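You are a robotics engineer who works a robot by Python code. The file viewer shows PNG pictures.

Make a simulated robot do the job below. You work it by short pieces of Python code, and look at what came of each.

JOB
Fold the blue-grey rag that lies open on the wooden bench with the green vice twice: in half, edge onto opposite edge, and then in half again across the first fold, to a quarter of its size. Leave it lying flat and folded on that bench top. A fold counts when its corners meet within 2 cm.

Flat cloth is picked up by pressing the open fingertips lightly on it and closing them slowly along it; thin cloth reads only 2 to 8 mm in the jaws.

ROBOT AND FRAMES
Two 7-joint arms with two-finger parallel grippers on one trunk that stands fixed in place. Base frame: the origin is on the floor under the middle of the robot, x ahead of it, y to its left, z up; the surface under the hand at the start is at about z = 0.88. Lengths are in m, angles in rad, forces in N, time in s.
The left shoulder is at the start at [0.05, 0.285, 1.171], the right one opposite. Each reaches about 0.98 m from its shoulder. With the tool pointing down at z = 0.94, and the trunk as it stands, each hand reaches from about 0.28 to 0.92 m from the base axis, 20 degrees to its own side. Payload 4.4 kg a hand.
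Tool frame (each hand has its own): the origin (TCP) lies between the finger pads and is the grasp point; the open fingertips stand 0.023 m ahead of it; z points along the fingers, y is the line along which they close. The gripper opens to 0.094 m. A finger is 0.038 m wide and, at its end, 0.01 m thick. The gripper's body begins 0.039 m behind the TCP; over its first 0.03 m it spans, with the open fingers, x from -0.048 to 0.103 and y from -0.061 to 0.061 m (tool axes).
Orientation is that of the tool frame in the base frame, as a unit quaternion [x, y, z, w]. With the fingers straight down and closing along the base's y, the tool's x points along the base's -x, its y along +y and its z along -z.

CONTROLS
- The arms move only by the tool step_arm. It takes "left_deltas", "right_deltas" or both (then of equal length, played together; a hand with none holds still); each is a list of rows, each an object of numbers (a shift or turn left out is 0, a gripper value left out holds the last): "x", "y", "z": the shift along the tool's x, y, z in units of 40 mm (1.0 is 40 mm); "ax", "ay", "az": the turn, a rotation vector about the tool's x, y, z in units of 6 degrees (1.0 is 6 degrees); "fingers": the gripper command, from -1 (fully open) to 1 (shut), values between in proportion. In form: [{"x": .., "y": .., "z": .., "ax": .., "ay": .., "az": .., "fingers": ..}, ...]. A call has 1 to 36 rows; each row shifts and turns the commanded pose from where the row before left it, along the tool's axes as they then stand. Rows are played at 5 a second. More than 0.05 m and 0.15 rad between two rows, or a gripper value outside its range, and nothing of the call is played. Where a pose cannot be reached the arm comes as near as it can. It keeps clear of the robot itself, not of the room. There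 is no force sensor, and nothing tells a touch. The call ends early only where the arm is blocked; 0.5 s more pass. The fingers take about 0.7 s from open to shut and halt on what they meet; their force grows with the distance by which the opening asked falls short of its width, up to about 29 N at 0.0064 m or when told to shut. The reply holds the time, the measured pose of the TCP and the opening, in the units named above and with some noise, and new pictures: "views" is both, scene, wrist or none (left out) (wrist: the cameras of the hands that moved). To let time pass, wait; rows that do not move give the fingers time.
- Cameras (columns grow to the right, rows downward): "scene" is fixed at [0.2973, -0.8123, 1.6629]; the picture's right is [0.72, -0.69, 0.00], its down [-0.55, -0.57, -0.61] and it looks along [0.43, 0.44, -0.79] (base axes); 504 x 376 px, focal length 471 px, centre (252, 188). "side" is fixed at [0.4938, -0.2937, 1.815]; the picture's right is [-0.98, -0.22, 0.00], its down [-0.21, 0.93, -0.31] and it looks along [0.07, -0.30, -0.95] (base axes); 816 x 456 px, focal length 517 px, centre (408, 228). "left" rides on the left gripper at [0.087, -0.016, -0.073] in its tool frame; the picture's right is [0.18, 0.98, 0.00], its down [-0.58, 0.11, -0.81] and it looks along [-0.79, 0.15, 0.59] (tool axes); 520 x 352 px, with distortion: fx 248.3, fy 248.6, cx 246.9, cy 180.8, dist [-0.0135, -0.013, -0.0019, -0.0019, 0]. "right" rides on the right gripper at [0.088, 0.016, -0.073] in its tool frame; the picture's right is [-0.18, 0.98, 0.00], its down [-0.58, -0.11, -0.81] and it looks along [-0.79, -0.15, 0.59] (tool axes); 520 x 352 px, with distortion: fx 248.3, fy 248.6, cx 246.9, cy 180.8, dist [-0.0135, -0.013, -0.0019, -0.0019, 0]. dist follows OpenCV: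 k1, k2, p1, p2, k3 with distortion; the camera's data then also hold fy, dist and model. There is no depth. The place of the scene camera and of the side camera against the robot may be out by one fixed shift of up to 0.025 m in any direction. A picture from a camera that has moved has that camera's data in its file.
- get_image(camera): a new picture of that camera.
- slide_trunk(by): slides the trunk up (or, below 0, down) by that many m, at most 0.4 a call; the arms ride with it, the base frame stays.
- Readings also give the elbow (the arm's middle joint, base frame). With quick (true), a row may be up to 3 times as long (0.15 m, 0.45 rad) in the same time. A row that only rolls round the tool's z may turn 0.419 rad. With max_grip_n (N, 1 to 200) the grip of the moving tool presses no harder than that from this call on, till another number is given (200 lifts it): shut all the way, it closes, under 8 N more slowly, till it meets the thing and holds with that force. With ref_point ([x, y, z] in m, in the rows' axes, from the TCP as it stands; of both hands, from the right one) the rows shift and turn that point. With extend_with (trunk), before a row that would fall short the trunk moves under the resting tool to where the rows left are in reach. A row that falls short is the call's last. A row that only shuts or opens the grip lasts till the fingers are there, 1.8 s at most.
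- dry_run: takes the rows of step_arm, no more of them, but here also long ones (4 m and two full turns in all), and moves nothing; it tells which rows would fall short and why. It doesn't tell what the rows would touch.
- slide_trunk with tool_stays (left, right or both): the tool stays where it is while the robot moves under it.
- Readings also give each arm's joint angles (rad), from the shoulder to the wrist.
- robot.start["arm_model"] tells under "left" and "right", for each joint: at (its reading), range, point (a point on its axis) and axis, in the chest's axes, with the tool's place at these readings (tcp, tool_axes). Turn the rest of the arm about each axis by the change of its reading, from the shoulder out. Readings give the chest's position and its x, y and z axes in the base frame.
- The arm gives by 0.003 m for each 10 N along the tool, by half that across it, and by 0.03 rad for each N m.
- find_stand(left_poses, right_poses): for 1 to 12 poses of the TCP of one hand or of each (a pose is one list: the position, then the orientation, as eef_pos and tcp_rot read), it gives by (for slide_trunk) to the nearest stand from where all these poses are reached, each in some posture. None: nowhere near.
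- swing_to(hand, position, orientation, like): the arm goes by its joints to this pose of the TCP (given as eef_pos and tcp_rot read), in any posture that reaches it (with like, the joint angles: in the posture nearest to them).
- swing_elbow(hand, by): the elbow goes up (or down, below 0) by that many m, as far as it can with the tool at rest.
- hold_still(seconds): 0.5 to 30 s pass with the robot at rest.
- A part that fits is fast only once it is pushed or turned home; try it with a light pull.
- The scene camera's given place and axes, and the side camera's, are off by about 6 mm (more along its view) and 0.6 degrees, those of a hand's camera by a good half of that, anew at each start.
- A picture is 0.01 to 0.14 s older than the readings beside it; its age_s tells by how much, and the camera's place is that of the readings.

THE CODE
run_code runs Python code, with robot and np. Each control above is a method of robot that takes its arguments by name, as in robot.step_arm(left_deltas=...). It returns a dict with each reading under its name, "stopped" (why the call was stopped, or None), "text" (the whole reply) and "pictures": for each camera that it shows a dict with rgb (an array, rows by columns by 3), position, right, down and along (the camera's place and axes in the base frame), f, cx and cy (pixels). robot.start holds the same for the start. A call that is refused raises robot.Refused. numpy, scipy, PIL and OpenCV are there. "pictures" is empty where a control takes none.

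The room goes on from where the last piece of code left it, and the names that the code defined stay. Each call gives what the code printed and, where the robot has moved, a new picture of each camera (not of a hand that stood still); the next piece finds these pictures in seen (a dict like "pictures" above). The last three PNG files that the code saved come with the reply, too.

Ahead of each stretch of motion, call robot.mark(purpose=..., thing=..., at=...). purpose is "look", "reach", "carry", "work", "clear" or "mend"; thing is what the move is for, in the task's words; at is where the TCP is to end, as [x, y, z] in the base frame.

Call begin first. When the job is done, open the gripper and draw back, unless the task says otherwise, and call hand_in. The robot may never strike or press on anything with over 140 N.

Request:
begin()

```text
The code runs in /workdir/runs/start0.
time_s: 0.0
left_eef_pos: [0.5861, -0.0672, 1.1697]
left_tcp_rot: [0.0, 1.0, 0.0, -0.001]
left_gripper_width: 0.0938
left_joint angles: [1.695, 0.084, -1.339, 1.367, -1.496, 1.833, -1.833]
left_elbow: [0.4687, 0.2994, 1.2278]
right_eef_pos: [0.3658, -0.5202, 1.0399]
right_tcp_rot: [0.0, 1.0, 0.0, 0.001]
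right_gripper_width: 0.094
right_joint angles: [-0.298, 1.274, 0.565, 2.238, 1.496, -1.943, 0.527]
right_elbow: [0.034, -0.6911, 1.0589]
trunk travel left (down, up): [-0.25, 0.313]
chest position: [0.0001, 0.0004, 1.1706]
chest axes: [[1.0, -0.0002, 0.0], [0.0002, 1.0, 0.0], [0.0, 0.0, 1.0]]
at 0 s; pictures: scene, right, left, side
```

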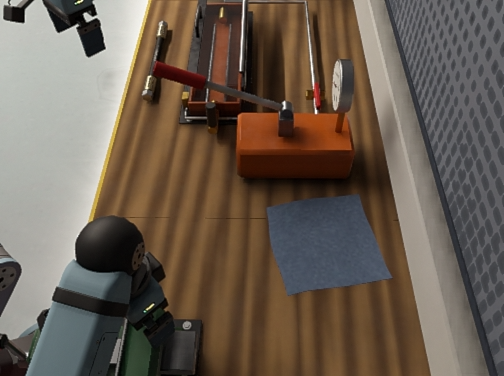

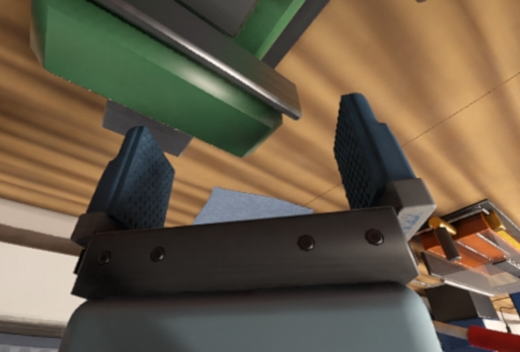

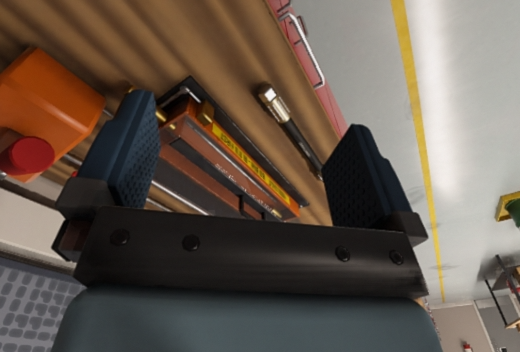

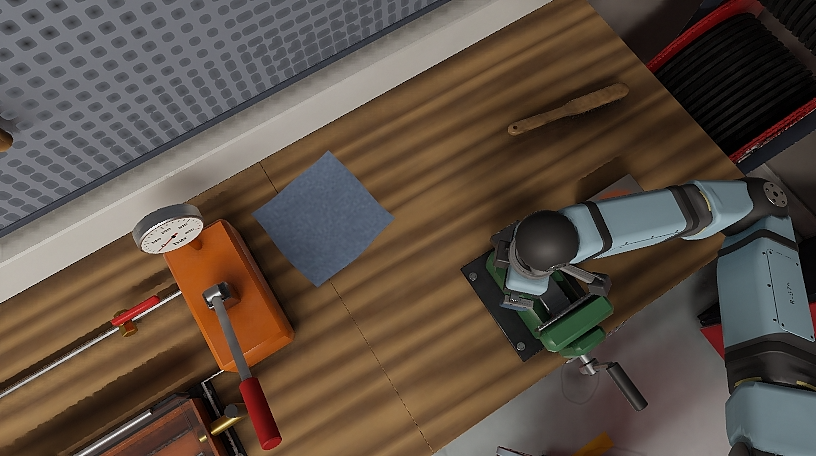

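```python
import cv2, json
from PIL import Image
S=robot.start
print(S.keys())
for k,v in S['pictures'].items():
    print(k,{a:(np.round(b,4).tolist() if not isinstance(b,str) else b) for a,b in v.items() if a!='rgb'})
print(json.dumps(S['arm_model'],default=lambda o:np.array(o).tolist()))
def crop(p,box,s,name):
    im=Image.fromarray(p['rgb'].astype(np.uint8)).crop(box); im=im.resize((im.width*s,im.height*s),Image.BICUBIC); im.save(name)
crop(S['pictures']['side'],(230,130,430,310),5,'a.png')
crop(S['pictures']['scene'],(240,170,420,320),6,'b.png')
crop(S['pictures']['side'],(0,0,816,456),2,'c.png')
```

```text
dict_keys(['stopped', 'text', 'time_s', 'left_eef_pos', 'left_tcp_rot', 'left_gripper_width', 'left_joint angles', 'left_elbow', 'right_eef_pos', 'right_tcp_rot', 'right_gripper_width', 'right_joint angles', 'right_elbow', 'trunk travel left (down, up)', 'chest position', 'chest axes', 'pictures', 'arm_model'])
scene {'position': [0.2973, -0.8123, 1.6629], 'right': [0.7193, -0.6947, 0.0], 'down': [-0.5482, -0.5677, -0.6142], 'along': [0.4266, 0.4418, -0.7892], 'f': 470.9, 'cx': 252.0, 'cy': 188.0, 'age_s': 0.077}
right {'position': [0.2788, -0.5038, 1.1126], 'right': [0.1848, 0.9827, -0.0005], 'down': [0.5815, -0.109, 0.8062], 'along': [0.7922, -0.1492, -0.5916], 'f': 248.3, 'cx': 246.9, 'cy': 180.8, 'fy': 248.6, 'dist': [-0.0135, -0.013, -0.0019, -0.0019, 0.0], 'model': 'radial', 'age_s': 0.04}
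left {'position': [0.4987, -0.0836, 1.2427], 'right': [-0.1839, 0.9829, -0.0007], 'down': [0.5831, 0.1096, 0.805], 'along': [0.7913, 0.1476, -0.5933], 'f': 248.3, 'cx': 246.9, 'cy': 180.8, 'fy': 248.6, 'dist': [-0.0135, -0.013, -0.0019, -0.0019, 0.0], 'model': 'radial', 'age_s': 0.022}
side {'position': [0.4938, -0.2937, 1.815], 'right': [-0.9759, -0.2181, 0.0], 'down': [-0.2077, 0.9294, -0.3052], 'along': [0.0666, -0.2978, -0.9523], 'f': 517.4, 'cx': 408.0, 'cy': 228.0, 'age_s': 0.107}
{"left": {"at": [1.69437, 0.08325, -1.33814, 1.36659, -1.4961, 1.8326, -1.83347], "range": [[-1.15192, 2.96706], [-0.40143, 2.56563], [-2.56563, 2.56563], [0.03491, 2.51327], [-2.86234, 2.86234], [-2.00713, 2.00713], [-3.00197, 3.00197]], "point": [[0.05, 0.2094, 0.0], [0.05, 0.285, 0.0], [0.1746, 0.2955, 0.0155], [0.4664, 0.3005, 0.0563], [0.5177, 0.1867, 0.0909], [0.5861, -0.067, 0.1612], [0.5861, -0.067, 0.1062]], "axis": [[0.0, -1.0, 0.0], [-0.1232, 0.0, 0.9924], [-0.9889, -0.0832, -0.1228], [0.1389, -0.2297, -0.9633], [-0.2514, 0.9327, -0.2586], [0.9656, 0.2602, -0.0002], [0.0003, -0.0002, 1.0]], "slides": [false, false, false, false, false, false, false], "tcp": [0.5861, -0.0669, -0.0008], "tool_axes": [[-1.0, -0.0005, 0.0003], [-0.0005, 1.0, 0.0002], [-0.0003, 0.0002, -1.0]]}, "right": {"at": [-0.2981, 1.27461, 0.56584, 2.23699, 1.49557, -1.9422, 0.52639], "range": [[-1.15192, 2.96706], [-0.40143, 2.56563], [-2.56563, 2.56563], [0.03491, 2.51327], [-2.86234, 2.86234], [-2.00713, 2.00713], [-3.00197, 3.00197]], "point": [[0.05, -0.2094, 0.0], [0.05, -0.285, 0.0], [0.0392, -0.4055, -0.0352], [0.0331, -0.6898, -0.1124], [0.1468, -0.6469, -0.0673], [0.3659, -0.5196, 0.0314], [0.3659, -0.5196, -0.0236]], "axis": [[0.0, -1.0, 0.0], [-0.9559, 0.0, 0.2937], [-0.0858, -0.9564, -0.2791], [-0.2752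, -0.2465, 0.9292], [0.8058, 0.4681, 0.3628], [0.5022, -0.8647, 0.0002], [0.0, -0.0003, -1.0]], "slides": [false, false, false, false, false, false, false], "tcp": [0.3659, -0.5196, -0.1306], "tool_axes": [[-1.0, 0.0002, 0.0], [0.0002, 1.0, -0.0003], [0.0, -0.0003, -1.0]]}}
at 0 s; pictures: a.png, b.png, c.png
```

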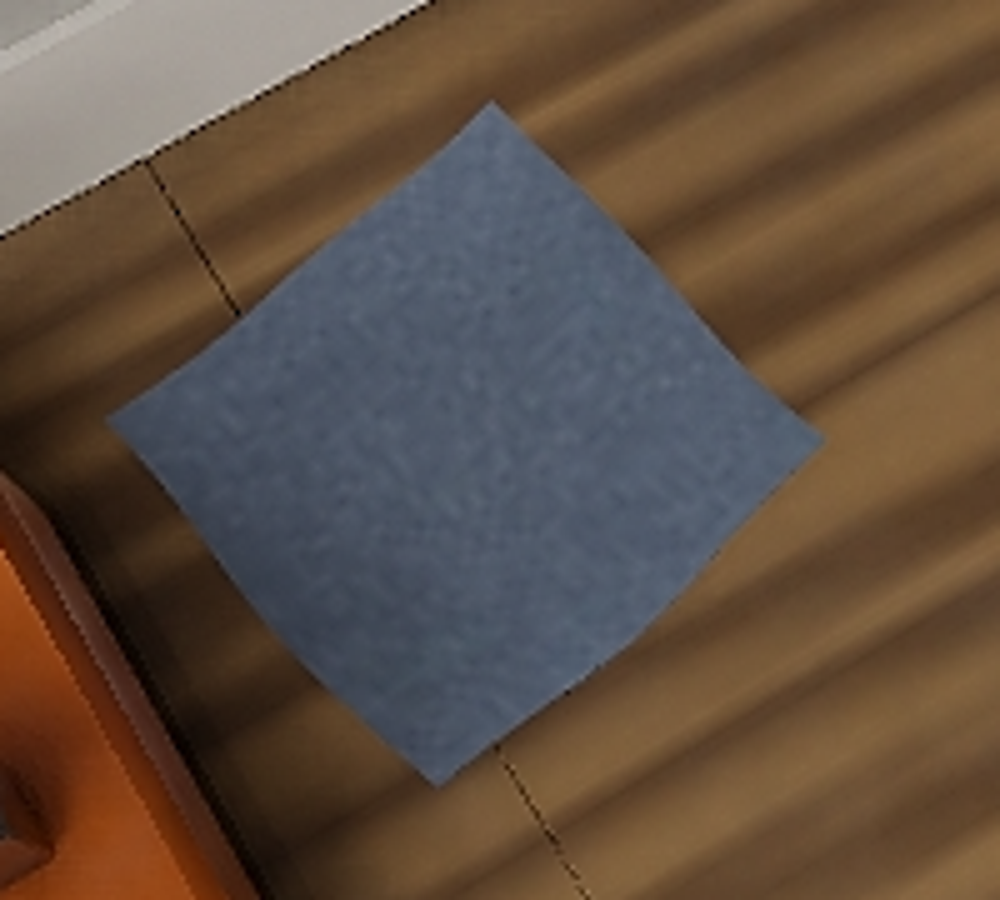

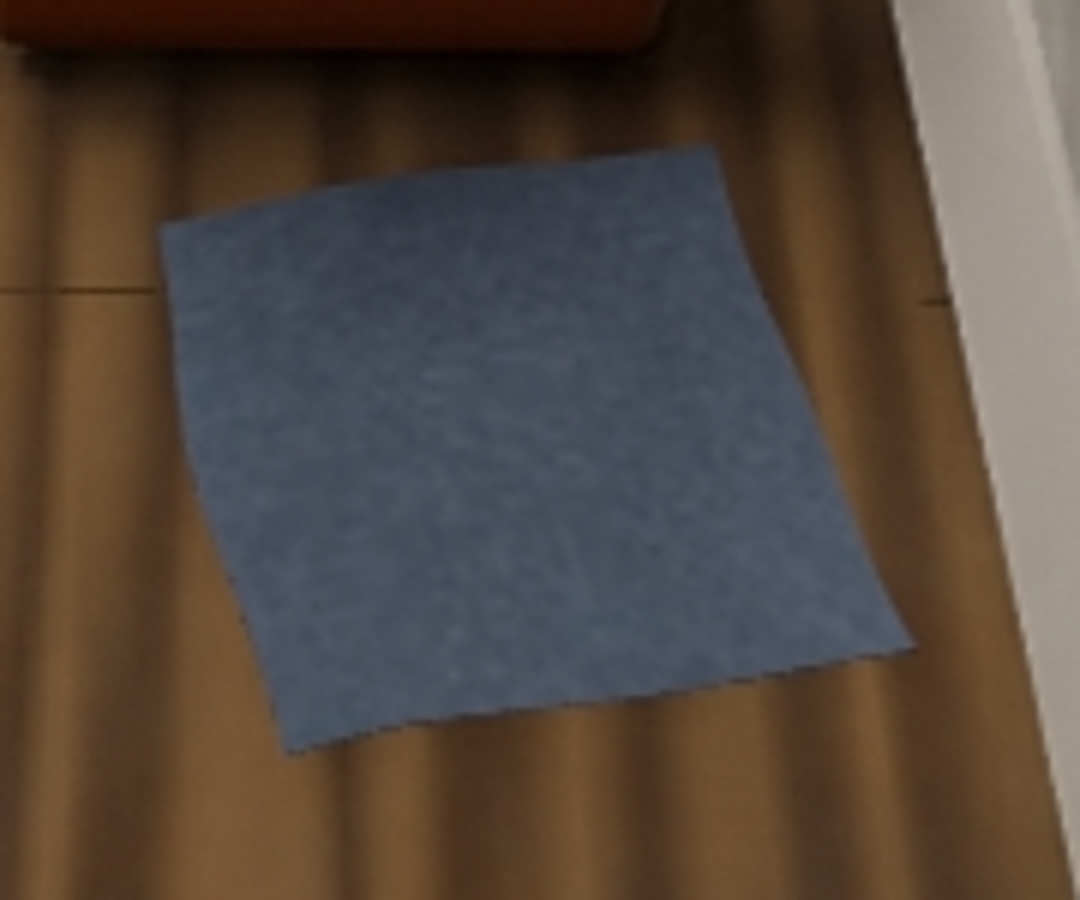

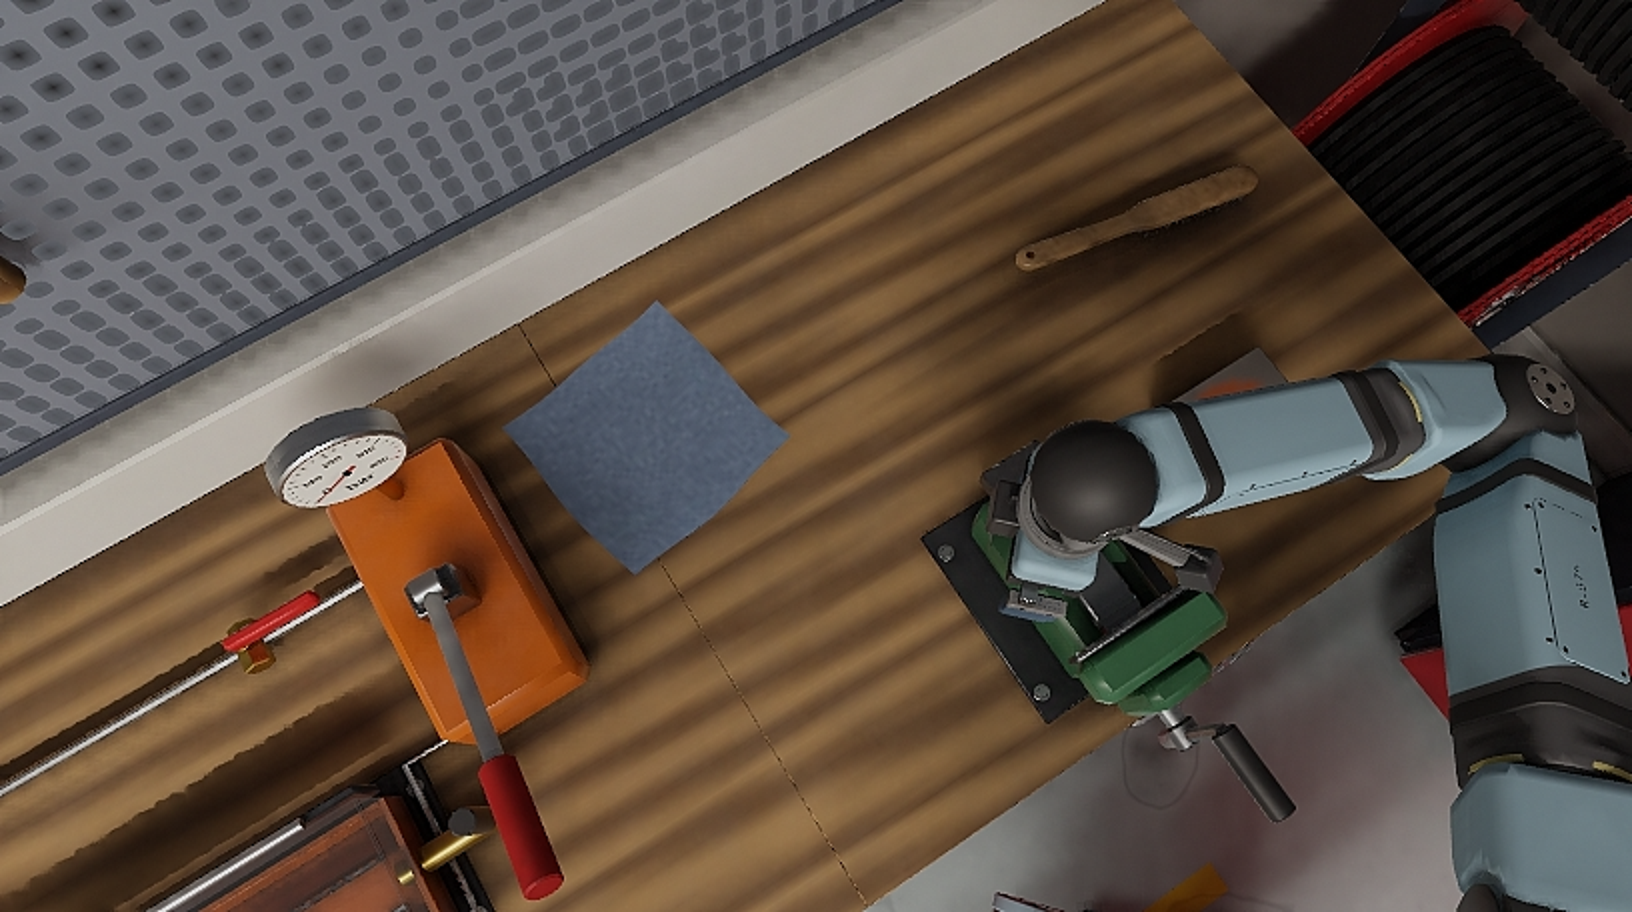

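```python
def ray(p,uv):
    u,v=uv
    if 'dist' in p:
        K=np.array([[p['f'],0,p['cx']],[0,p['fy'],p['cy']],[0,0,1.]])
        x,y=cv2.undistortPoints(np.array([[[u,v]]],float),K,np.array(p['dist'],float))[0,0]
    else:
        x,y=(u-p['cx'])/p['f'],(v-p['cy'])/p['f']
    d=np.array(p['along'])+x*np.array(p['right'])+y*np.array(p['down'])
    return np.array(p['position'],float),d/np.linalg.norm(d)
def onz(p,uv,z):
    o,d=ray(p,uv); return o+d*(z-o[2])/d[2]
def tri(*obs):
    A=np.zeros((3,3));b=np.zeros(3);R=[]
    for p,uv in obs:
        o,d=ray(p,uv);M=np.eye(3)-np.outer(d,d);A+=M;b+=M@o;R.append((M,o))
    X=np.linalg.solve(A,b)
    return X,[np.linalg.norm(M@(X-o)) for M,o in R]
def proj(p,X):
    d=np.array(X)-np.array(p['position']); z=d@np.array(p['along']); x=d@np.array(p['right'])/z; y=d@np.array(p['down'])/z
    if 'dist' in p:
        k1,k2,p1,p2,k3=p['dist']; r2=x*x+y*y; g=1+k1*r2+k2*r2*r2
        x,y=x*g+2*p1*x*y+p2*(r2+2*x*x), y*g+p1*(r2+2*y*y)+2*p2*x*y
        return np.array([p['cx']+p['f']*x,p['cy']+p['fy']*y])
    return np.array([p['cx']+p['f']*x,p['cy']+p['f']*y])
np.set_printoptions(precision=4,suppress=True)
sc=S['pictures']['scene'];sd=S['pictures']['side'];pr=S['pictures']['right'];pl=S['pictures']['left']
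pairs={'A(near,pump)':((266.7,208),(317.6,287.4)),'B(far,pump)':((359,194.3),(251.4,213.6)),'C(far,vice)':((392.8,277.8),(328.4,150)),'D(near,vice)':((287.8,295.7),(395.2,217.4)),
'gauge':((343,86),(171,231)),'pumppivot':((286,106),(215,294)),'handle end':((155,69),(271,443)),'seam front':((92,217),(432,452)),'seam back':((398,220),(260,161)),'vice bolt':((187,325),(473,276))}
for k,(a,b) in pairs.items():
    X,r=tri((sc,a),(sd,b)); print(k,X,np.array(r),onz(sc,a,.88),onz(sd,b,.88))
for uv in [(213,187),(313,209)]: print(onz(pr,uv,.88))
crop(pr,(0,0,520,352),3,'a.png');crop(pl,(0,0,520,352),3,'b.png');crop(sc,(0,0,504,376),3,'c.png')
```

```text
A(near,pump) [ 0.6957 -0.4379  0.8939] [0.0032 0.0032] [ 0.7062 -0.432   0.88  ] [ 0.6958 -0.4386  0.88  ]
B(far,pump) [ 0.8543 -0.5459  0.8966] [0.0027 0.0027] [ 0.8694 -0.541   0.88  ] [ 0.8581 -0.549   0.88  ]
C(far,vice) [ 0.7477 -0.7049  0.8976] [0.003 0.003] [ 0.7613 -0.7036  0.88  ] [ 0.7497 -0.7109  0.88  ]
D(near,vice) [ 0.5885 -0.5976  0.8958] [0.0026 0.0026] [ 0.597  -0.5941  0.88  ] [ 0.5877 -0.6015  0.88  ]
gauge [ 0.8831 -0.4405  1.0969] [0.0036 0.0036] [ 1.1138 -0.2986  0.88  ] [ 0.996  -0.4824  0.88  ]
pumppivot [ 0.8092 -0.3709  1.0498] [0.0035 0.0035] [ 0.956  -0.2494  0.88  ] [ 0.875 -0.386  0.88 ]
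handle end [ 0.6459 -0.2015  1.1314] [0.001 0.001] [0.8122 0.0871 0.88  ] [ 0.7006 -0.1671  0.88  ]
seam front [ 0.4355 -0.2134  0.8925] [0.0001 0.0001] [ 0.4378 -0.2037  0.88  ] [ 0.4347 -0.2123  0.88  ]
seam back [ 0.8585 -0.6436  0.9094] [0.0052 0.0052] [ 0.8743 -0.6353  0.88  ] [ 0.8755 -0.6581  0.88  ]
vice bolt [ 0.4265 -0.5177  0.9006] [0.0032 0.0032] [ 0.433 -0.511  0.88 ] [ 0.422  -0.5216  0.88  ]
[ 0.5969 -0.6202  0.88  ]
[ 0.7012 -0.4569  0.88  ]
at 0 s; pictures: a.png, b.png, c.png
```

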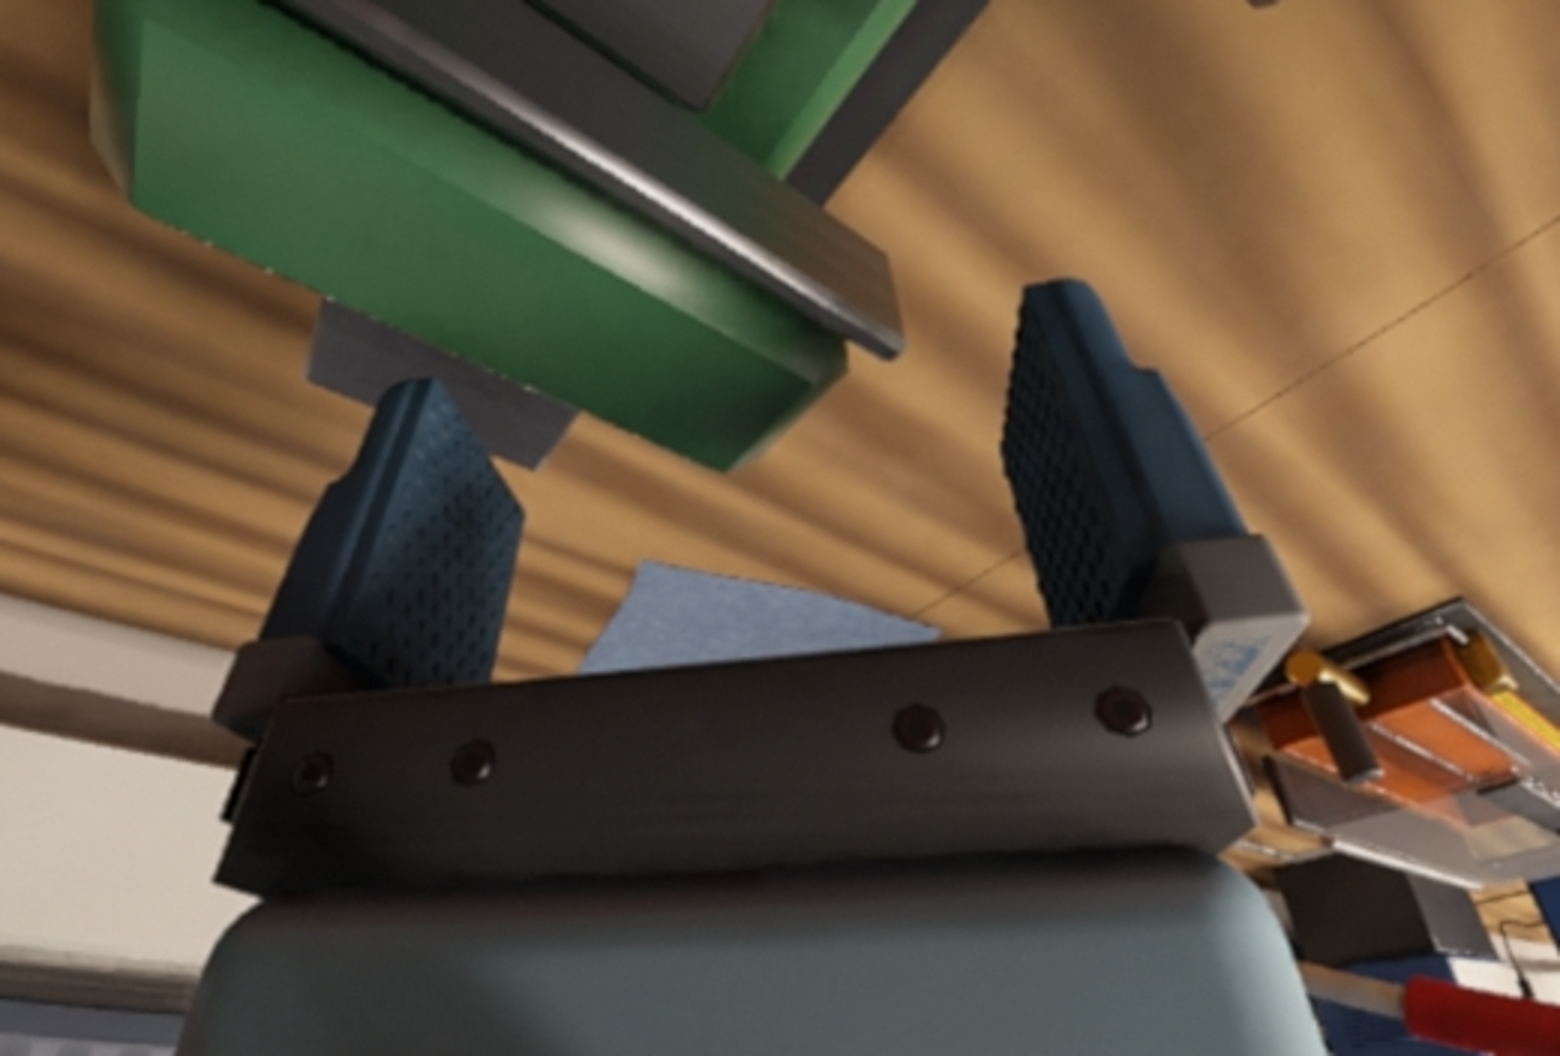

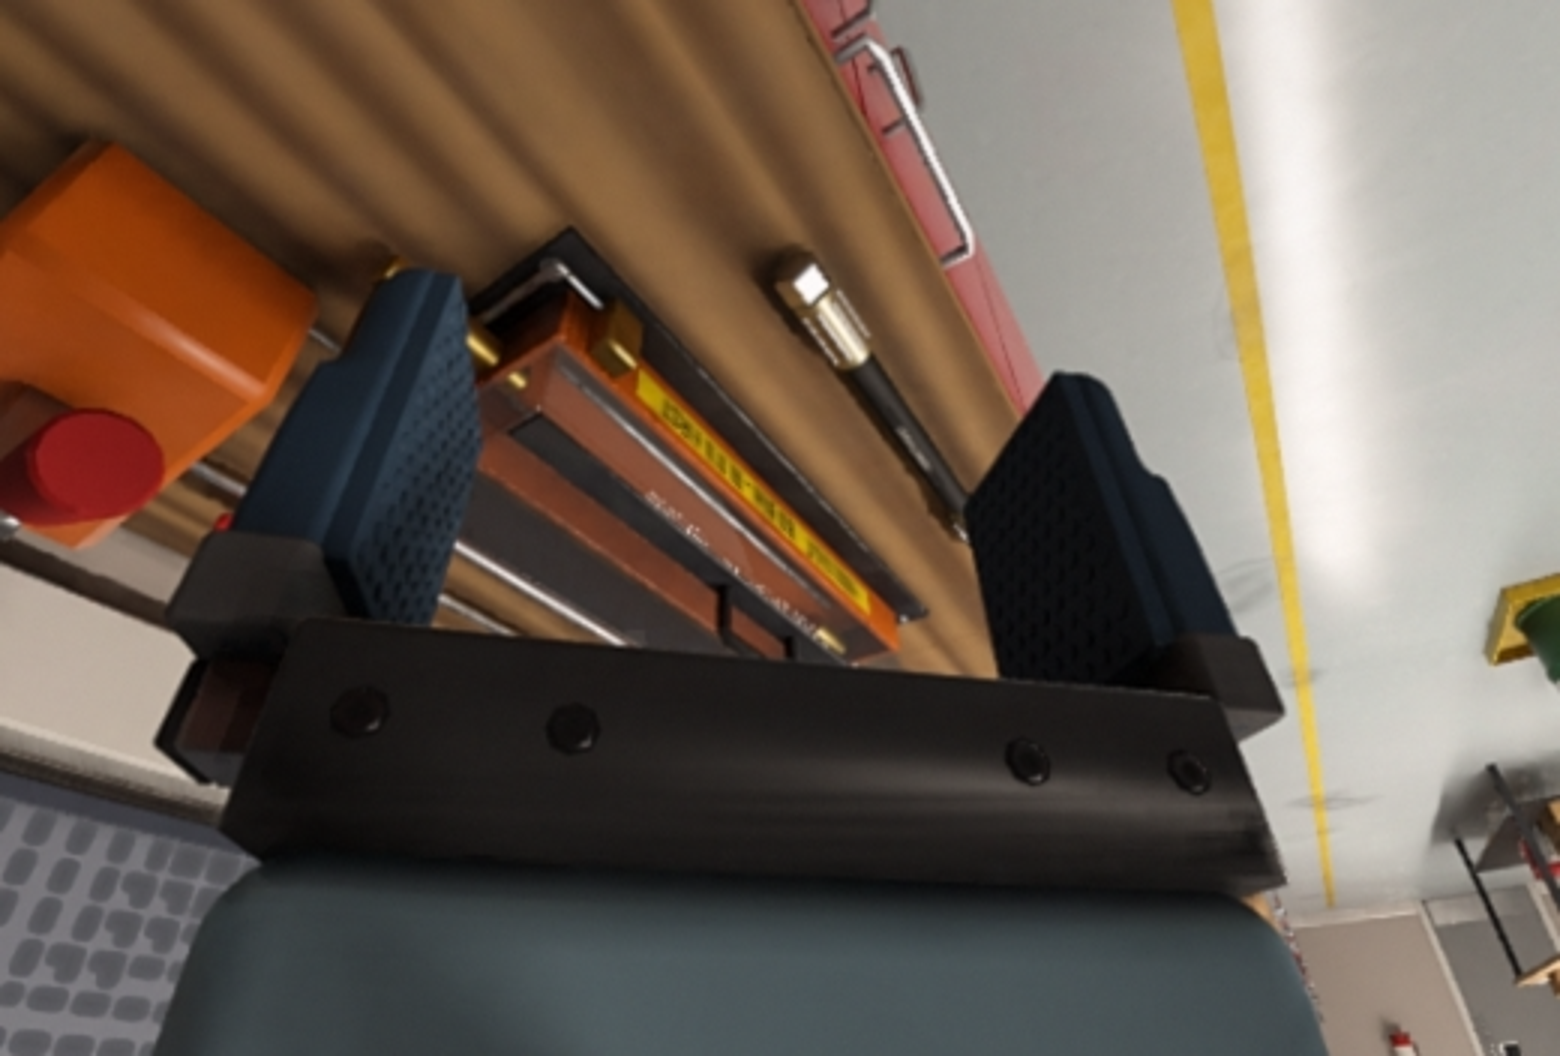

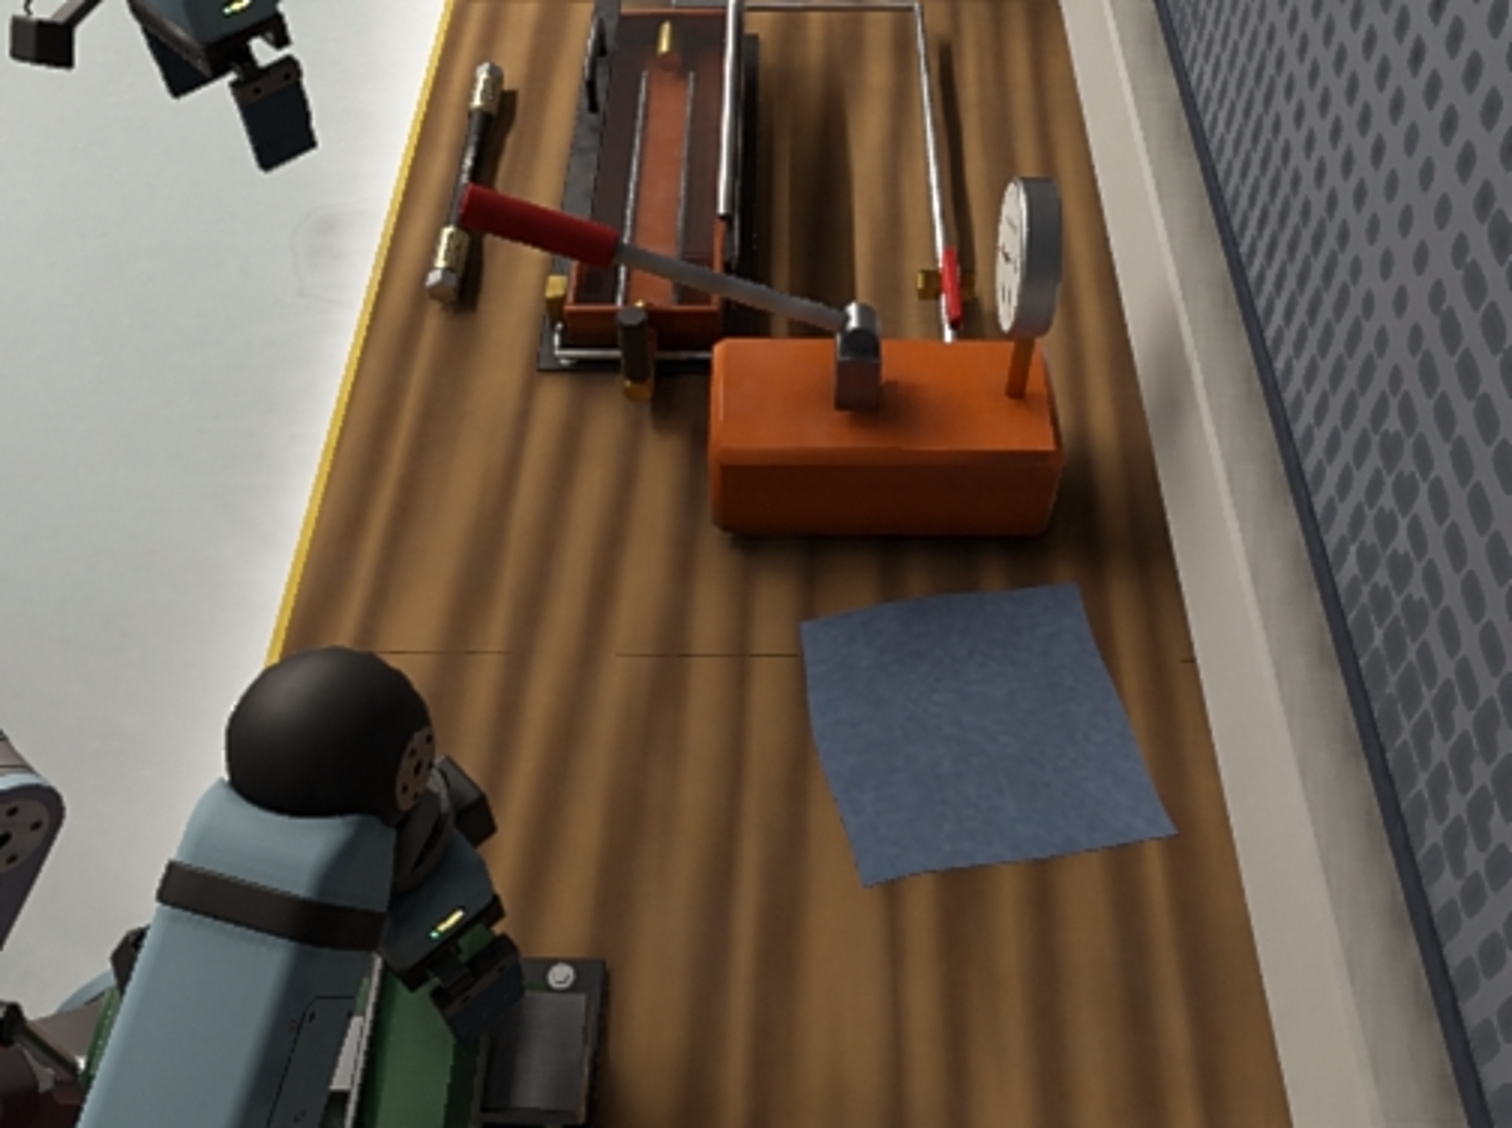

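```python
from scipy.spatial.transform import Rotation as Rot, Slerp
def projN(p,X):
    d=X-np.array(p['position']); z=d@np.array(p['along']); x=d@np.array(p['right'])/z; y=d@np.array(p['down'])/z
    if 'dist' in p:
        k1,k2,p1,p2,k3=p['dist']; r2=x*x+y*y; g=1+k1*r2+k2*r2*r2
        x,y=x*g+2*p1*x*y+p2*(r2+2*x*x), y*g+p1*(r2+2*y*y)+2*p2*x*y
        u,v=p['cx']+p['f']*x,p['cy']+p['fy']*y
        bad=(z<=0)|(r2>3); u=np.where(bad,-10,u); v=np.where(bad,-10,v)
        return u,v
    return p['cx']+p['f']*x,p['cy']+p['f']*y
def ortho(p,z,x0,x1,y0,y1,ppm=2000,grid=0.05,shift=np.zeros(3),marks=()):
    xs=np.arange(x0,x1,1/ppm); ys=np.arange(y1,y0,-1/ppm)
    XX,YY=np.meshgrid(xs,ys); X=np.stack([XX,YY,np.full_like(XX,z)],-1)-shift
    u,v=projN(p,X)
    im=cv2.remap(np.ascontiguousarray(p['rgb'].astype(np.uint8)),(u-.5).astype(np.float32),(v-.5).astype(np.float32),cv2.INTER_CUBIC)
    if grid:
        ov=im.copy()
        for x in np.arange(np.ceil(x0/grid)*grid,x1,grid):
            c=int(round((x-x0)*ppm)); cv2.line(ov,(c,0),(c,im.shape[0]),(255,255,0),1); cv2.putText(im,'%.2f'%x,(c+2,12),0,.45,(255,255,255),1)
        for y in np.arange(np.ceil(y0/grid)*grid,y1,grid):
            r=int(round((y1-y)*ppm)); cv2.line(ov,(0,r),(im.shape[1],r),(255,255,0),1); cv2.putText(im,'%.2f'%y,(2,r-2),0,.45,(255,255,255),1)
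        im=cv2.addWeighted(im,.75,ov,.25,0)
    for m in marks:
        cv2.circle(im,(int((m[0]-x0)*ppm),int((y1-m[1])*ppm)),4,(255,0,0),1)
    return im
SH=np.array([0.007,-0.02,-0.016])
Image.fromarray(ortho(sd,.88,.25,1.0,-.85,-.2,1600,shift=SH)).save('a.png')
Image.fromarray(ortho(sc,.88,.25,1.0,-.85,-.2,1600,shift=SH)).save('b.png')
crop(sd,(440,190,660,420),5,'c.png')
def Rtool(yaw_deg,tilt_deg=0,pitch_deg=0):
    # x_tool at heading yaw, z down; tilt about own x; pitch about own y
    a=np.radians(yaw_deg); x=np.array([np.cos(a),np.sin(a),0]); z=np.array([0,0,-1.]); y=np.cross(z,x)
    return Rot.from_matrix(np.stack([x,y,z],1))*Rot.from_euler('x',tilt_deg,degrees=True)*Rot.from_euler('y',pitch_deg,degrees=True)
for pos,yaw,t in [((.65,-.54,.903),235.7,0),((.808,-.645,.903),235.7,0),((.79,-.635,.903),235.7,0),((.71,-.578,.91),235.7,-30),((.71,-.578,.91),235.7,-20),((.69,-.565,.91),235.7,-35),((.78,-.51,.903),145.7,0)]:
    R=Rtool(yaw,t); print(pos,yaw,t,R.as_matrix()[:,2],robot.find_stand(right_poses=[list(pos)+R.as_quat().tolist()]))
```

```text
(0.65, -0.54, 0.903) 235.7 0 [ 0.  0. -1.] {'stopped': None, 'text': 'by: 0.0', 'by': 0.0, 'pictures': {}}
(0.808, -0.645, 0.903) 235.7 0 [ 0.  0. -1.] {'stopped': None, 'text': 'by: None', 'by': None, 'pictures': {}}
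(0.79, -0.635, 0.903) 235.7 0 [ 0.  0. -1.] {'stopped': None, 'text': 'by: None', 'by': None, 'pictures': {}}
(0.71, -0.578, 0.91) 235.7 -30 [-0.413   0.2818 -0.866 ] {'stopped': None, 'text': 'by: None', 'by': None, 'pictures': {}}
(0.71, -0.578, 0.91) 235.7 -20 [-0.2825  0.1927 -0.9397] {'stopped': None, 'text': 'by: -0.1', 'by': -0.1, 'pictures': {}}
(0.69, -0.565, 0.91) 235.7 -35 [-0.4738  0.3232 -0.8192] {'stopped': None, 'text': 'by: None', 'by': None, 'pictures': {}}
(0.78, -0.51, 0.903) 145.7 0 [ 0.  0. -1.] {'stopped': None, 'text': 'by: -0.1', 'by': -0.1, 'pictures': {}}
at 0 s; pictures: scene, side, a.png, b.png, c.png
```

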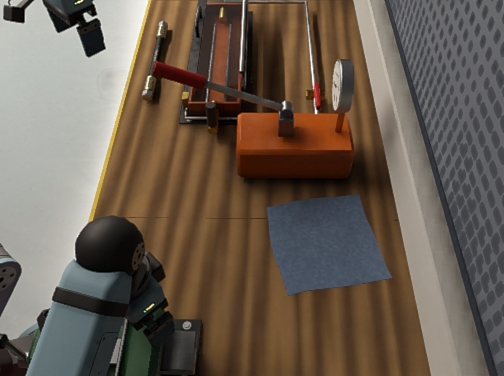

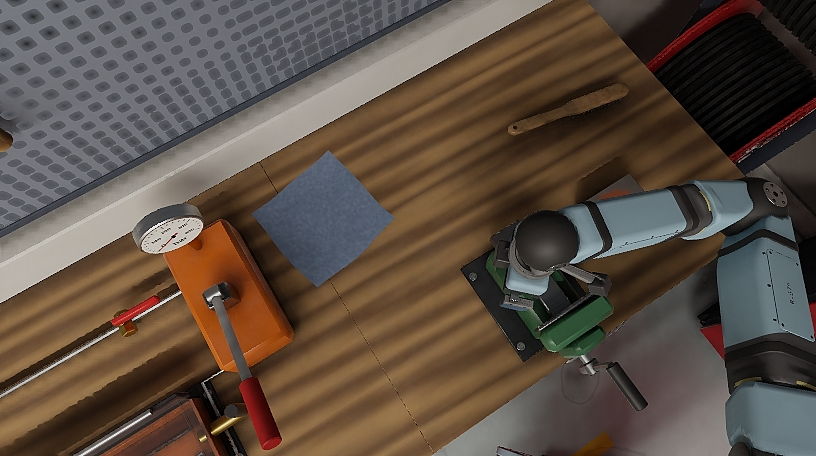

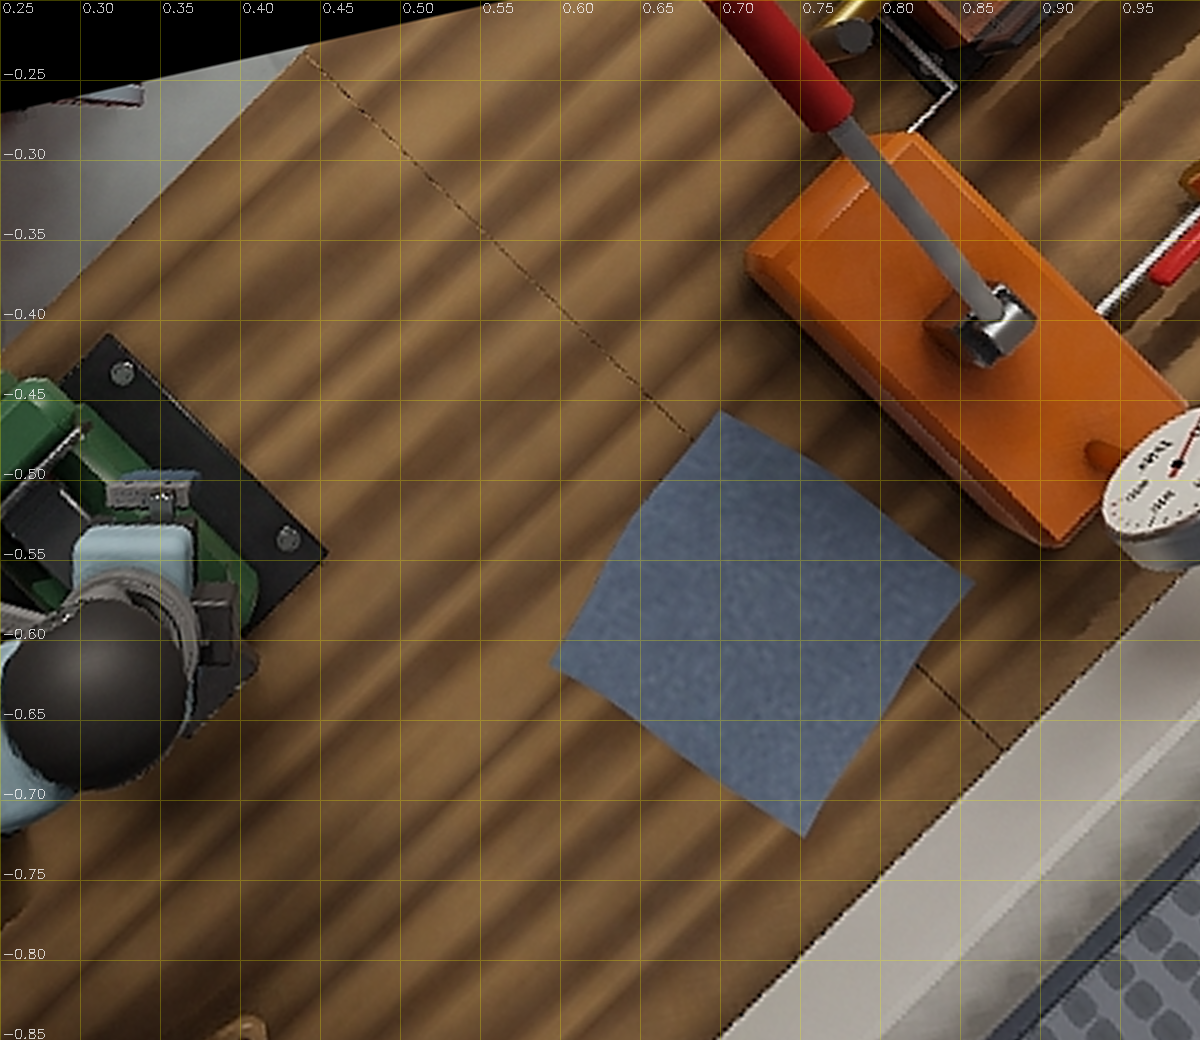

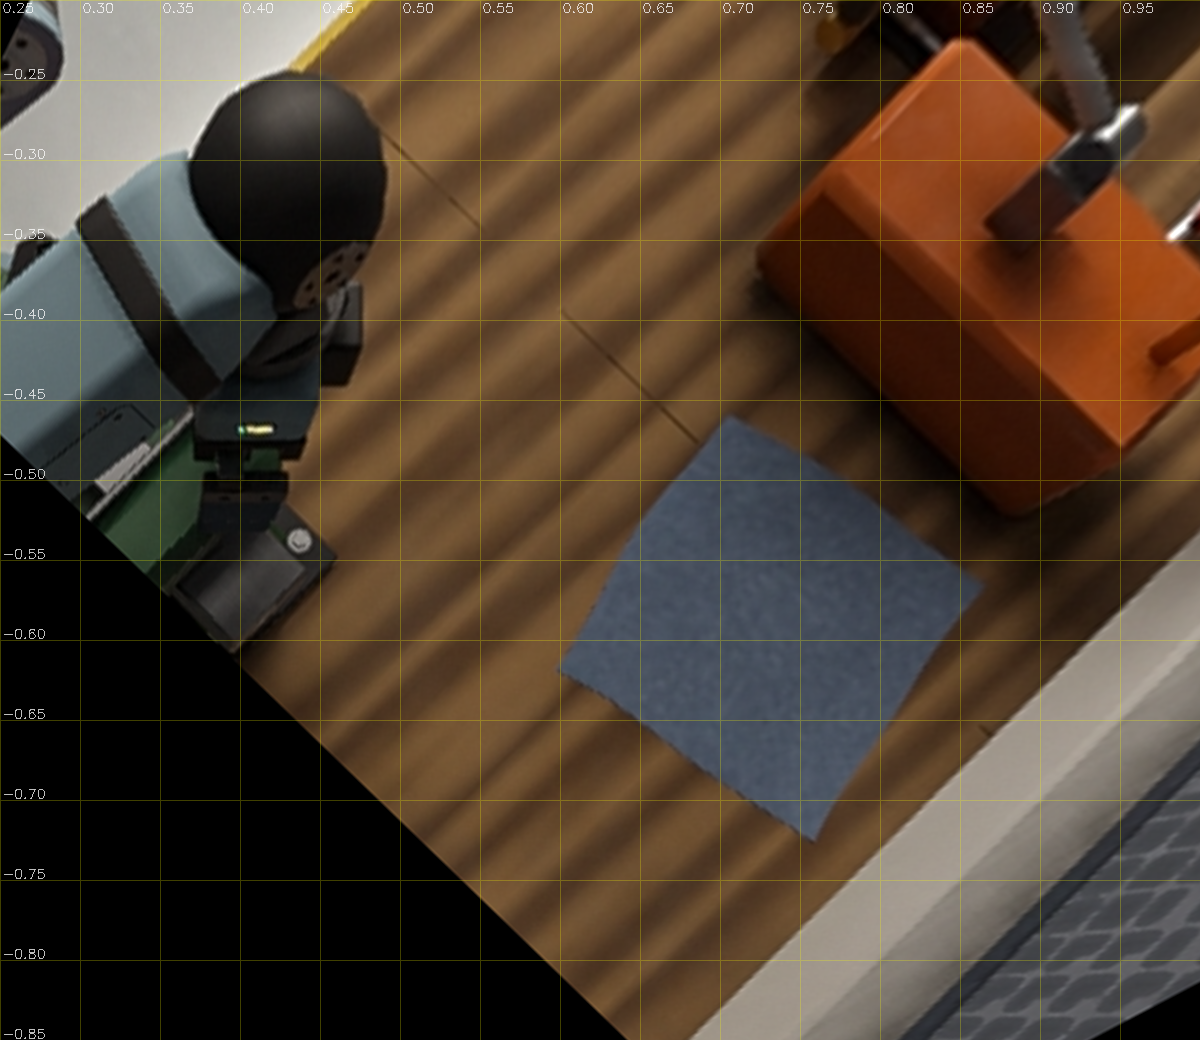

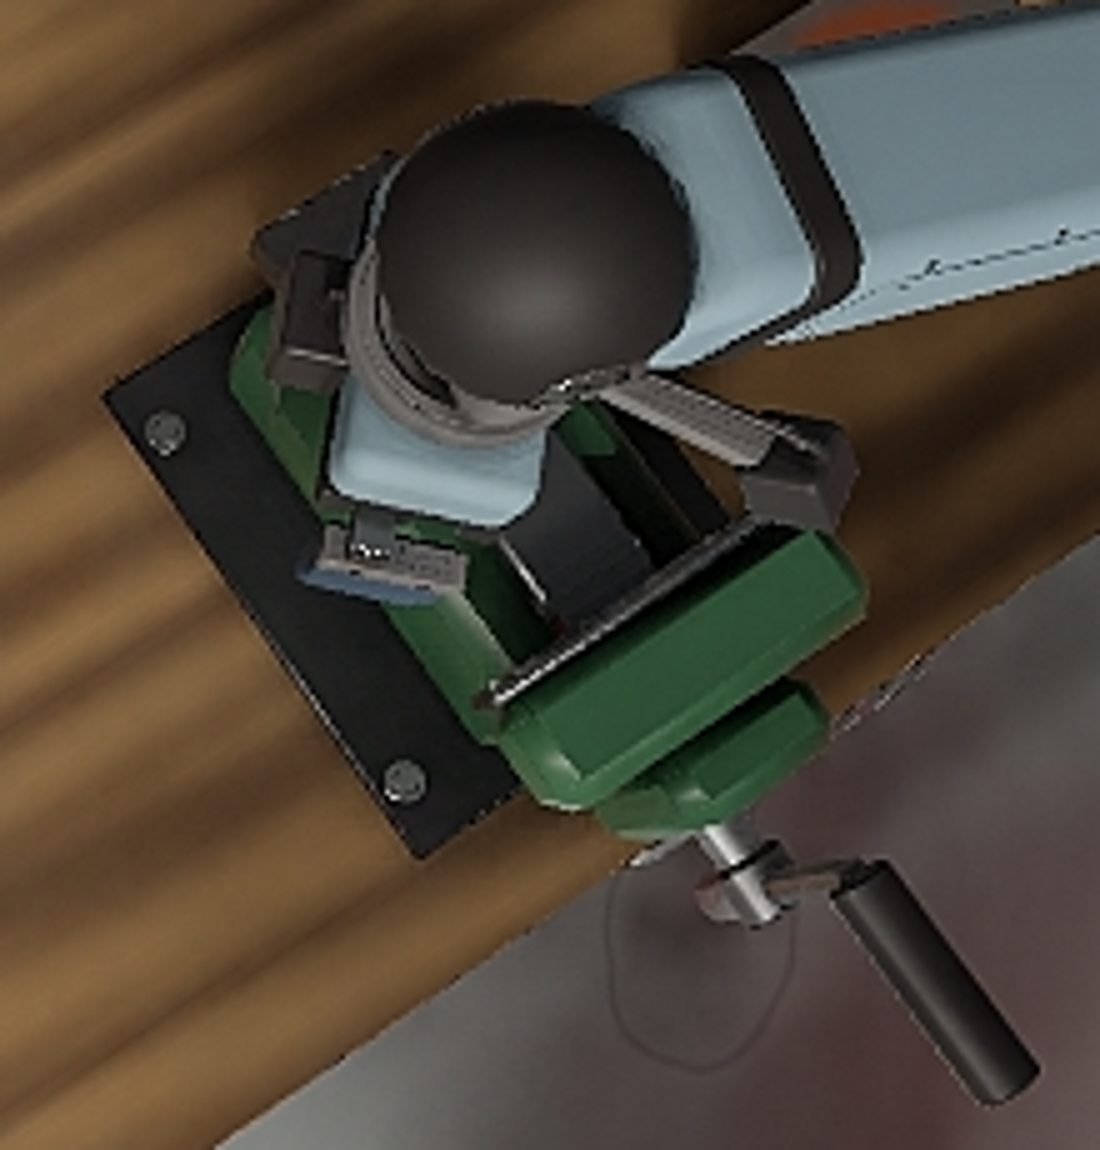

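```python
from scipy.interpolate import CubicSpline, PchipInterpolator
print('vice jaw',tri((sc,(125.5,319)),(pr,(298,118))))
CMD={'p':np.array(S['right_eef_pos'],float),'R':Rot.from_quat(S['right_tcp_rot']),'w':0.094}
def fcmd(w): return float(np.clip(1-2*w/0.094,-1,1))
def mkrows(poses,start=None):
    st=start or CMD; p,R=st['p'].copy(),st['R']; rows=[]
    for (q,Q,w) in poses:
        d=R.inv().apply(np.array(q)-p)/0.04; a=(R.inv()*Q).as_rotvec()/np.radians(6)
        r=dict(x=float(d[0]),y=float(d[1]),z=float(d[2]),ax=float(a[0]),ay=float(a[1]),az=float(a[2]))
        if w is not None: r['fingers']=fcmd(w)
        rows.append(r); p,R=np.array(q,float),Q
    return rows
def path(way,n,ease=True,start=None):
    # way: list of (pos,Rot,width); smooth path from the commanded pose through them in n rows
    st=start or CMD
    P=np.array([st['p']]+[np.array(w[0],float) for w in way]); Rs=Rot.concatenate([st['R']]+[w[1] for w in way]); W=[st['w']]+[w[2] for w in way]
    seg=np.linalg.norm(np.diff(P,axis=0),axis=1)+0.1*np.array([(Rs[i].inv()*Rs[i+1]).magnitude() for i in range(len(way))])+1e-6
    s=np.r_[0,np.cumsum(seg)]/seg.sum(); s[-1]=1
    t=np.arange(1,n+1)/n
    if ease: t=0.4*t+0.6*(3*t**2-2*t**3)
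    t=np.clip(t,0,1)
    pp=PchipInterpolator(s,P)(t); rr=Slerp(s,Rs)(t); ww=np.interp(t,s,W)
    return [(pp[i],rr[i],float(ww[i])) for i in range(n)]
LOG=[]
def go(poses,views='both',**kw):
    r=robot.step_arm(right_deltas=mkrows(poses),views=views,**kw)
    CMD['p'],CMD['R']=np.array(poses[-1][0],float),poses[-1][1]
    if poses[-1][2] is not None: CMD['w']=poses[-1][2]
    e=np.array(r['right_eef_pos'])-CMD['p']; er=(CMD['R'].inv()*Rot.from_quat(r['right_tcp_rot'])).as_rotvec()
    print('stopped',r['stopped'],'t',r['time_s'],'pos',r['right_eef_pos'],'err mm',e*1000,'rot err',np.degrees(er),'w',r['right_gripper_width'],'elbow',r['right_elbow'],'chest',r['chest position'])
    LOG.append(r); return r
def dry(poses,start=None):
    print(robot.dry_run(right_deltas=mkrows(poses,start))['text'])
p1=path([((0.43,-0.523,1.06),Rtool(189),.094),((0.54,-0.53,1.045),Rtool(205),.094)],9)
dry(p1)
full=[((0.54,-0.53,1.045),Rtool(205),.094),((0.645,-0.535,0.94),Rtool(235.7),.04),((0.645,-0.535,0.903),Rtool(235.7),.04),((0.56,-0.477,1.0),Rtool(235.7),0),((0.61,-0.511,0.98),Rtool(235.7,-20),0),((0.665,-0.549,0.91),Rtool(235.7,-35),0),((0.68,-0.559,0.93),Rtool(235.7,-35),0)]
dry(full)
```

```text
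vice jaw (array([ 0.3522, -0.497 ,  1.0249]), [np.float64(0.002555170873269044), np.float64(0.0025551708732690147)])
every row is in reach
right hand would fall short: row 6, 7 (row 6: joint 1, 2, 5 at its end (1 is at the shoulder); short by 0.035 m and 0.087 rad; another posture of the arm reaches the last pose; with extend_with the robot looks for a place from which the rows are in reach)
at 0 s; pictures: scene, side
```

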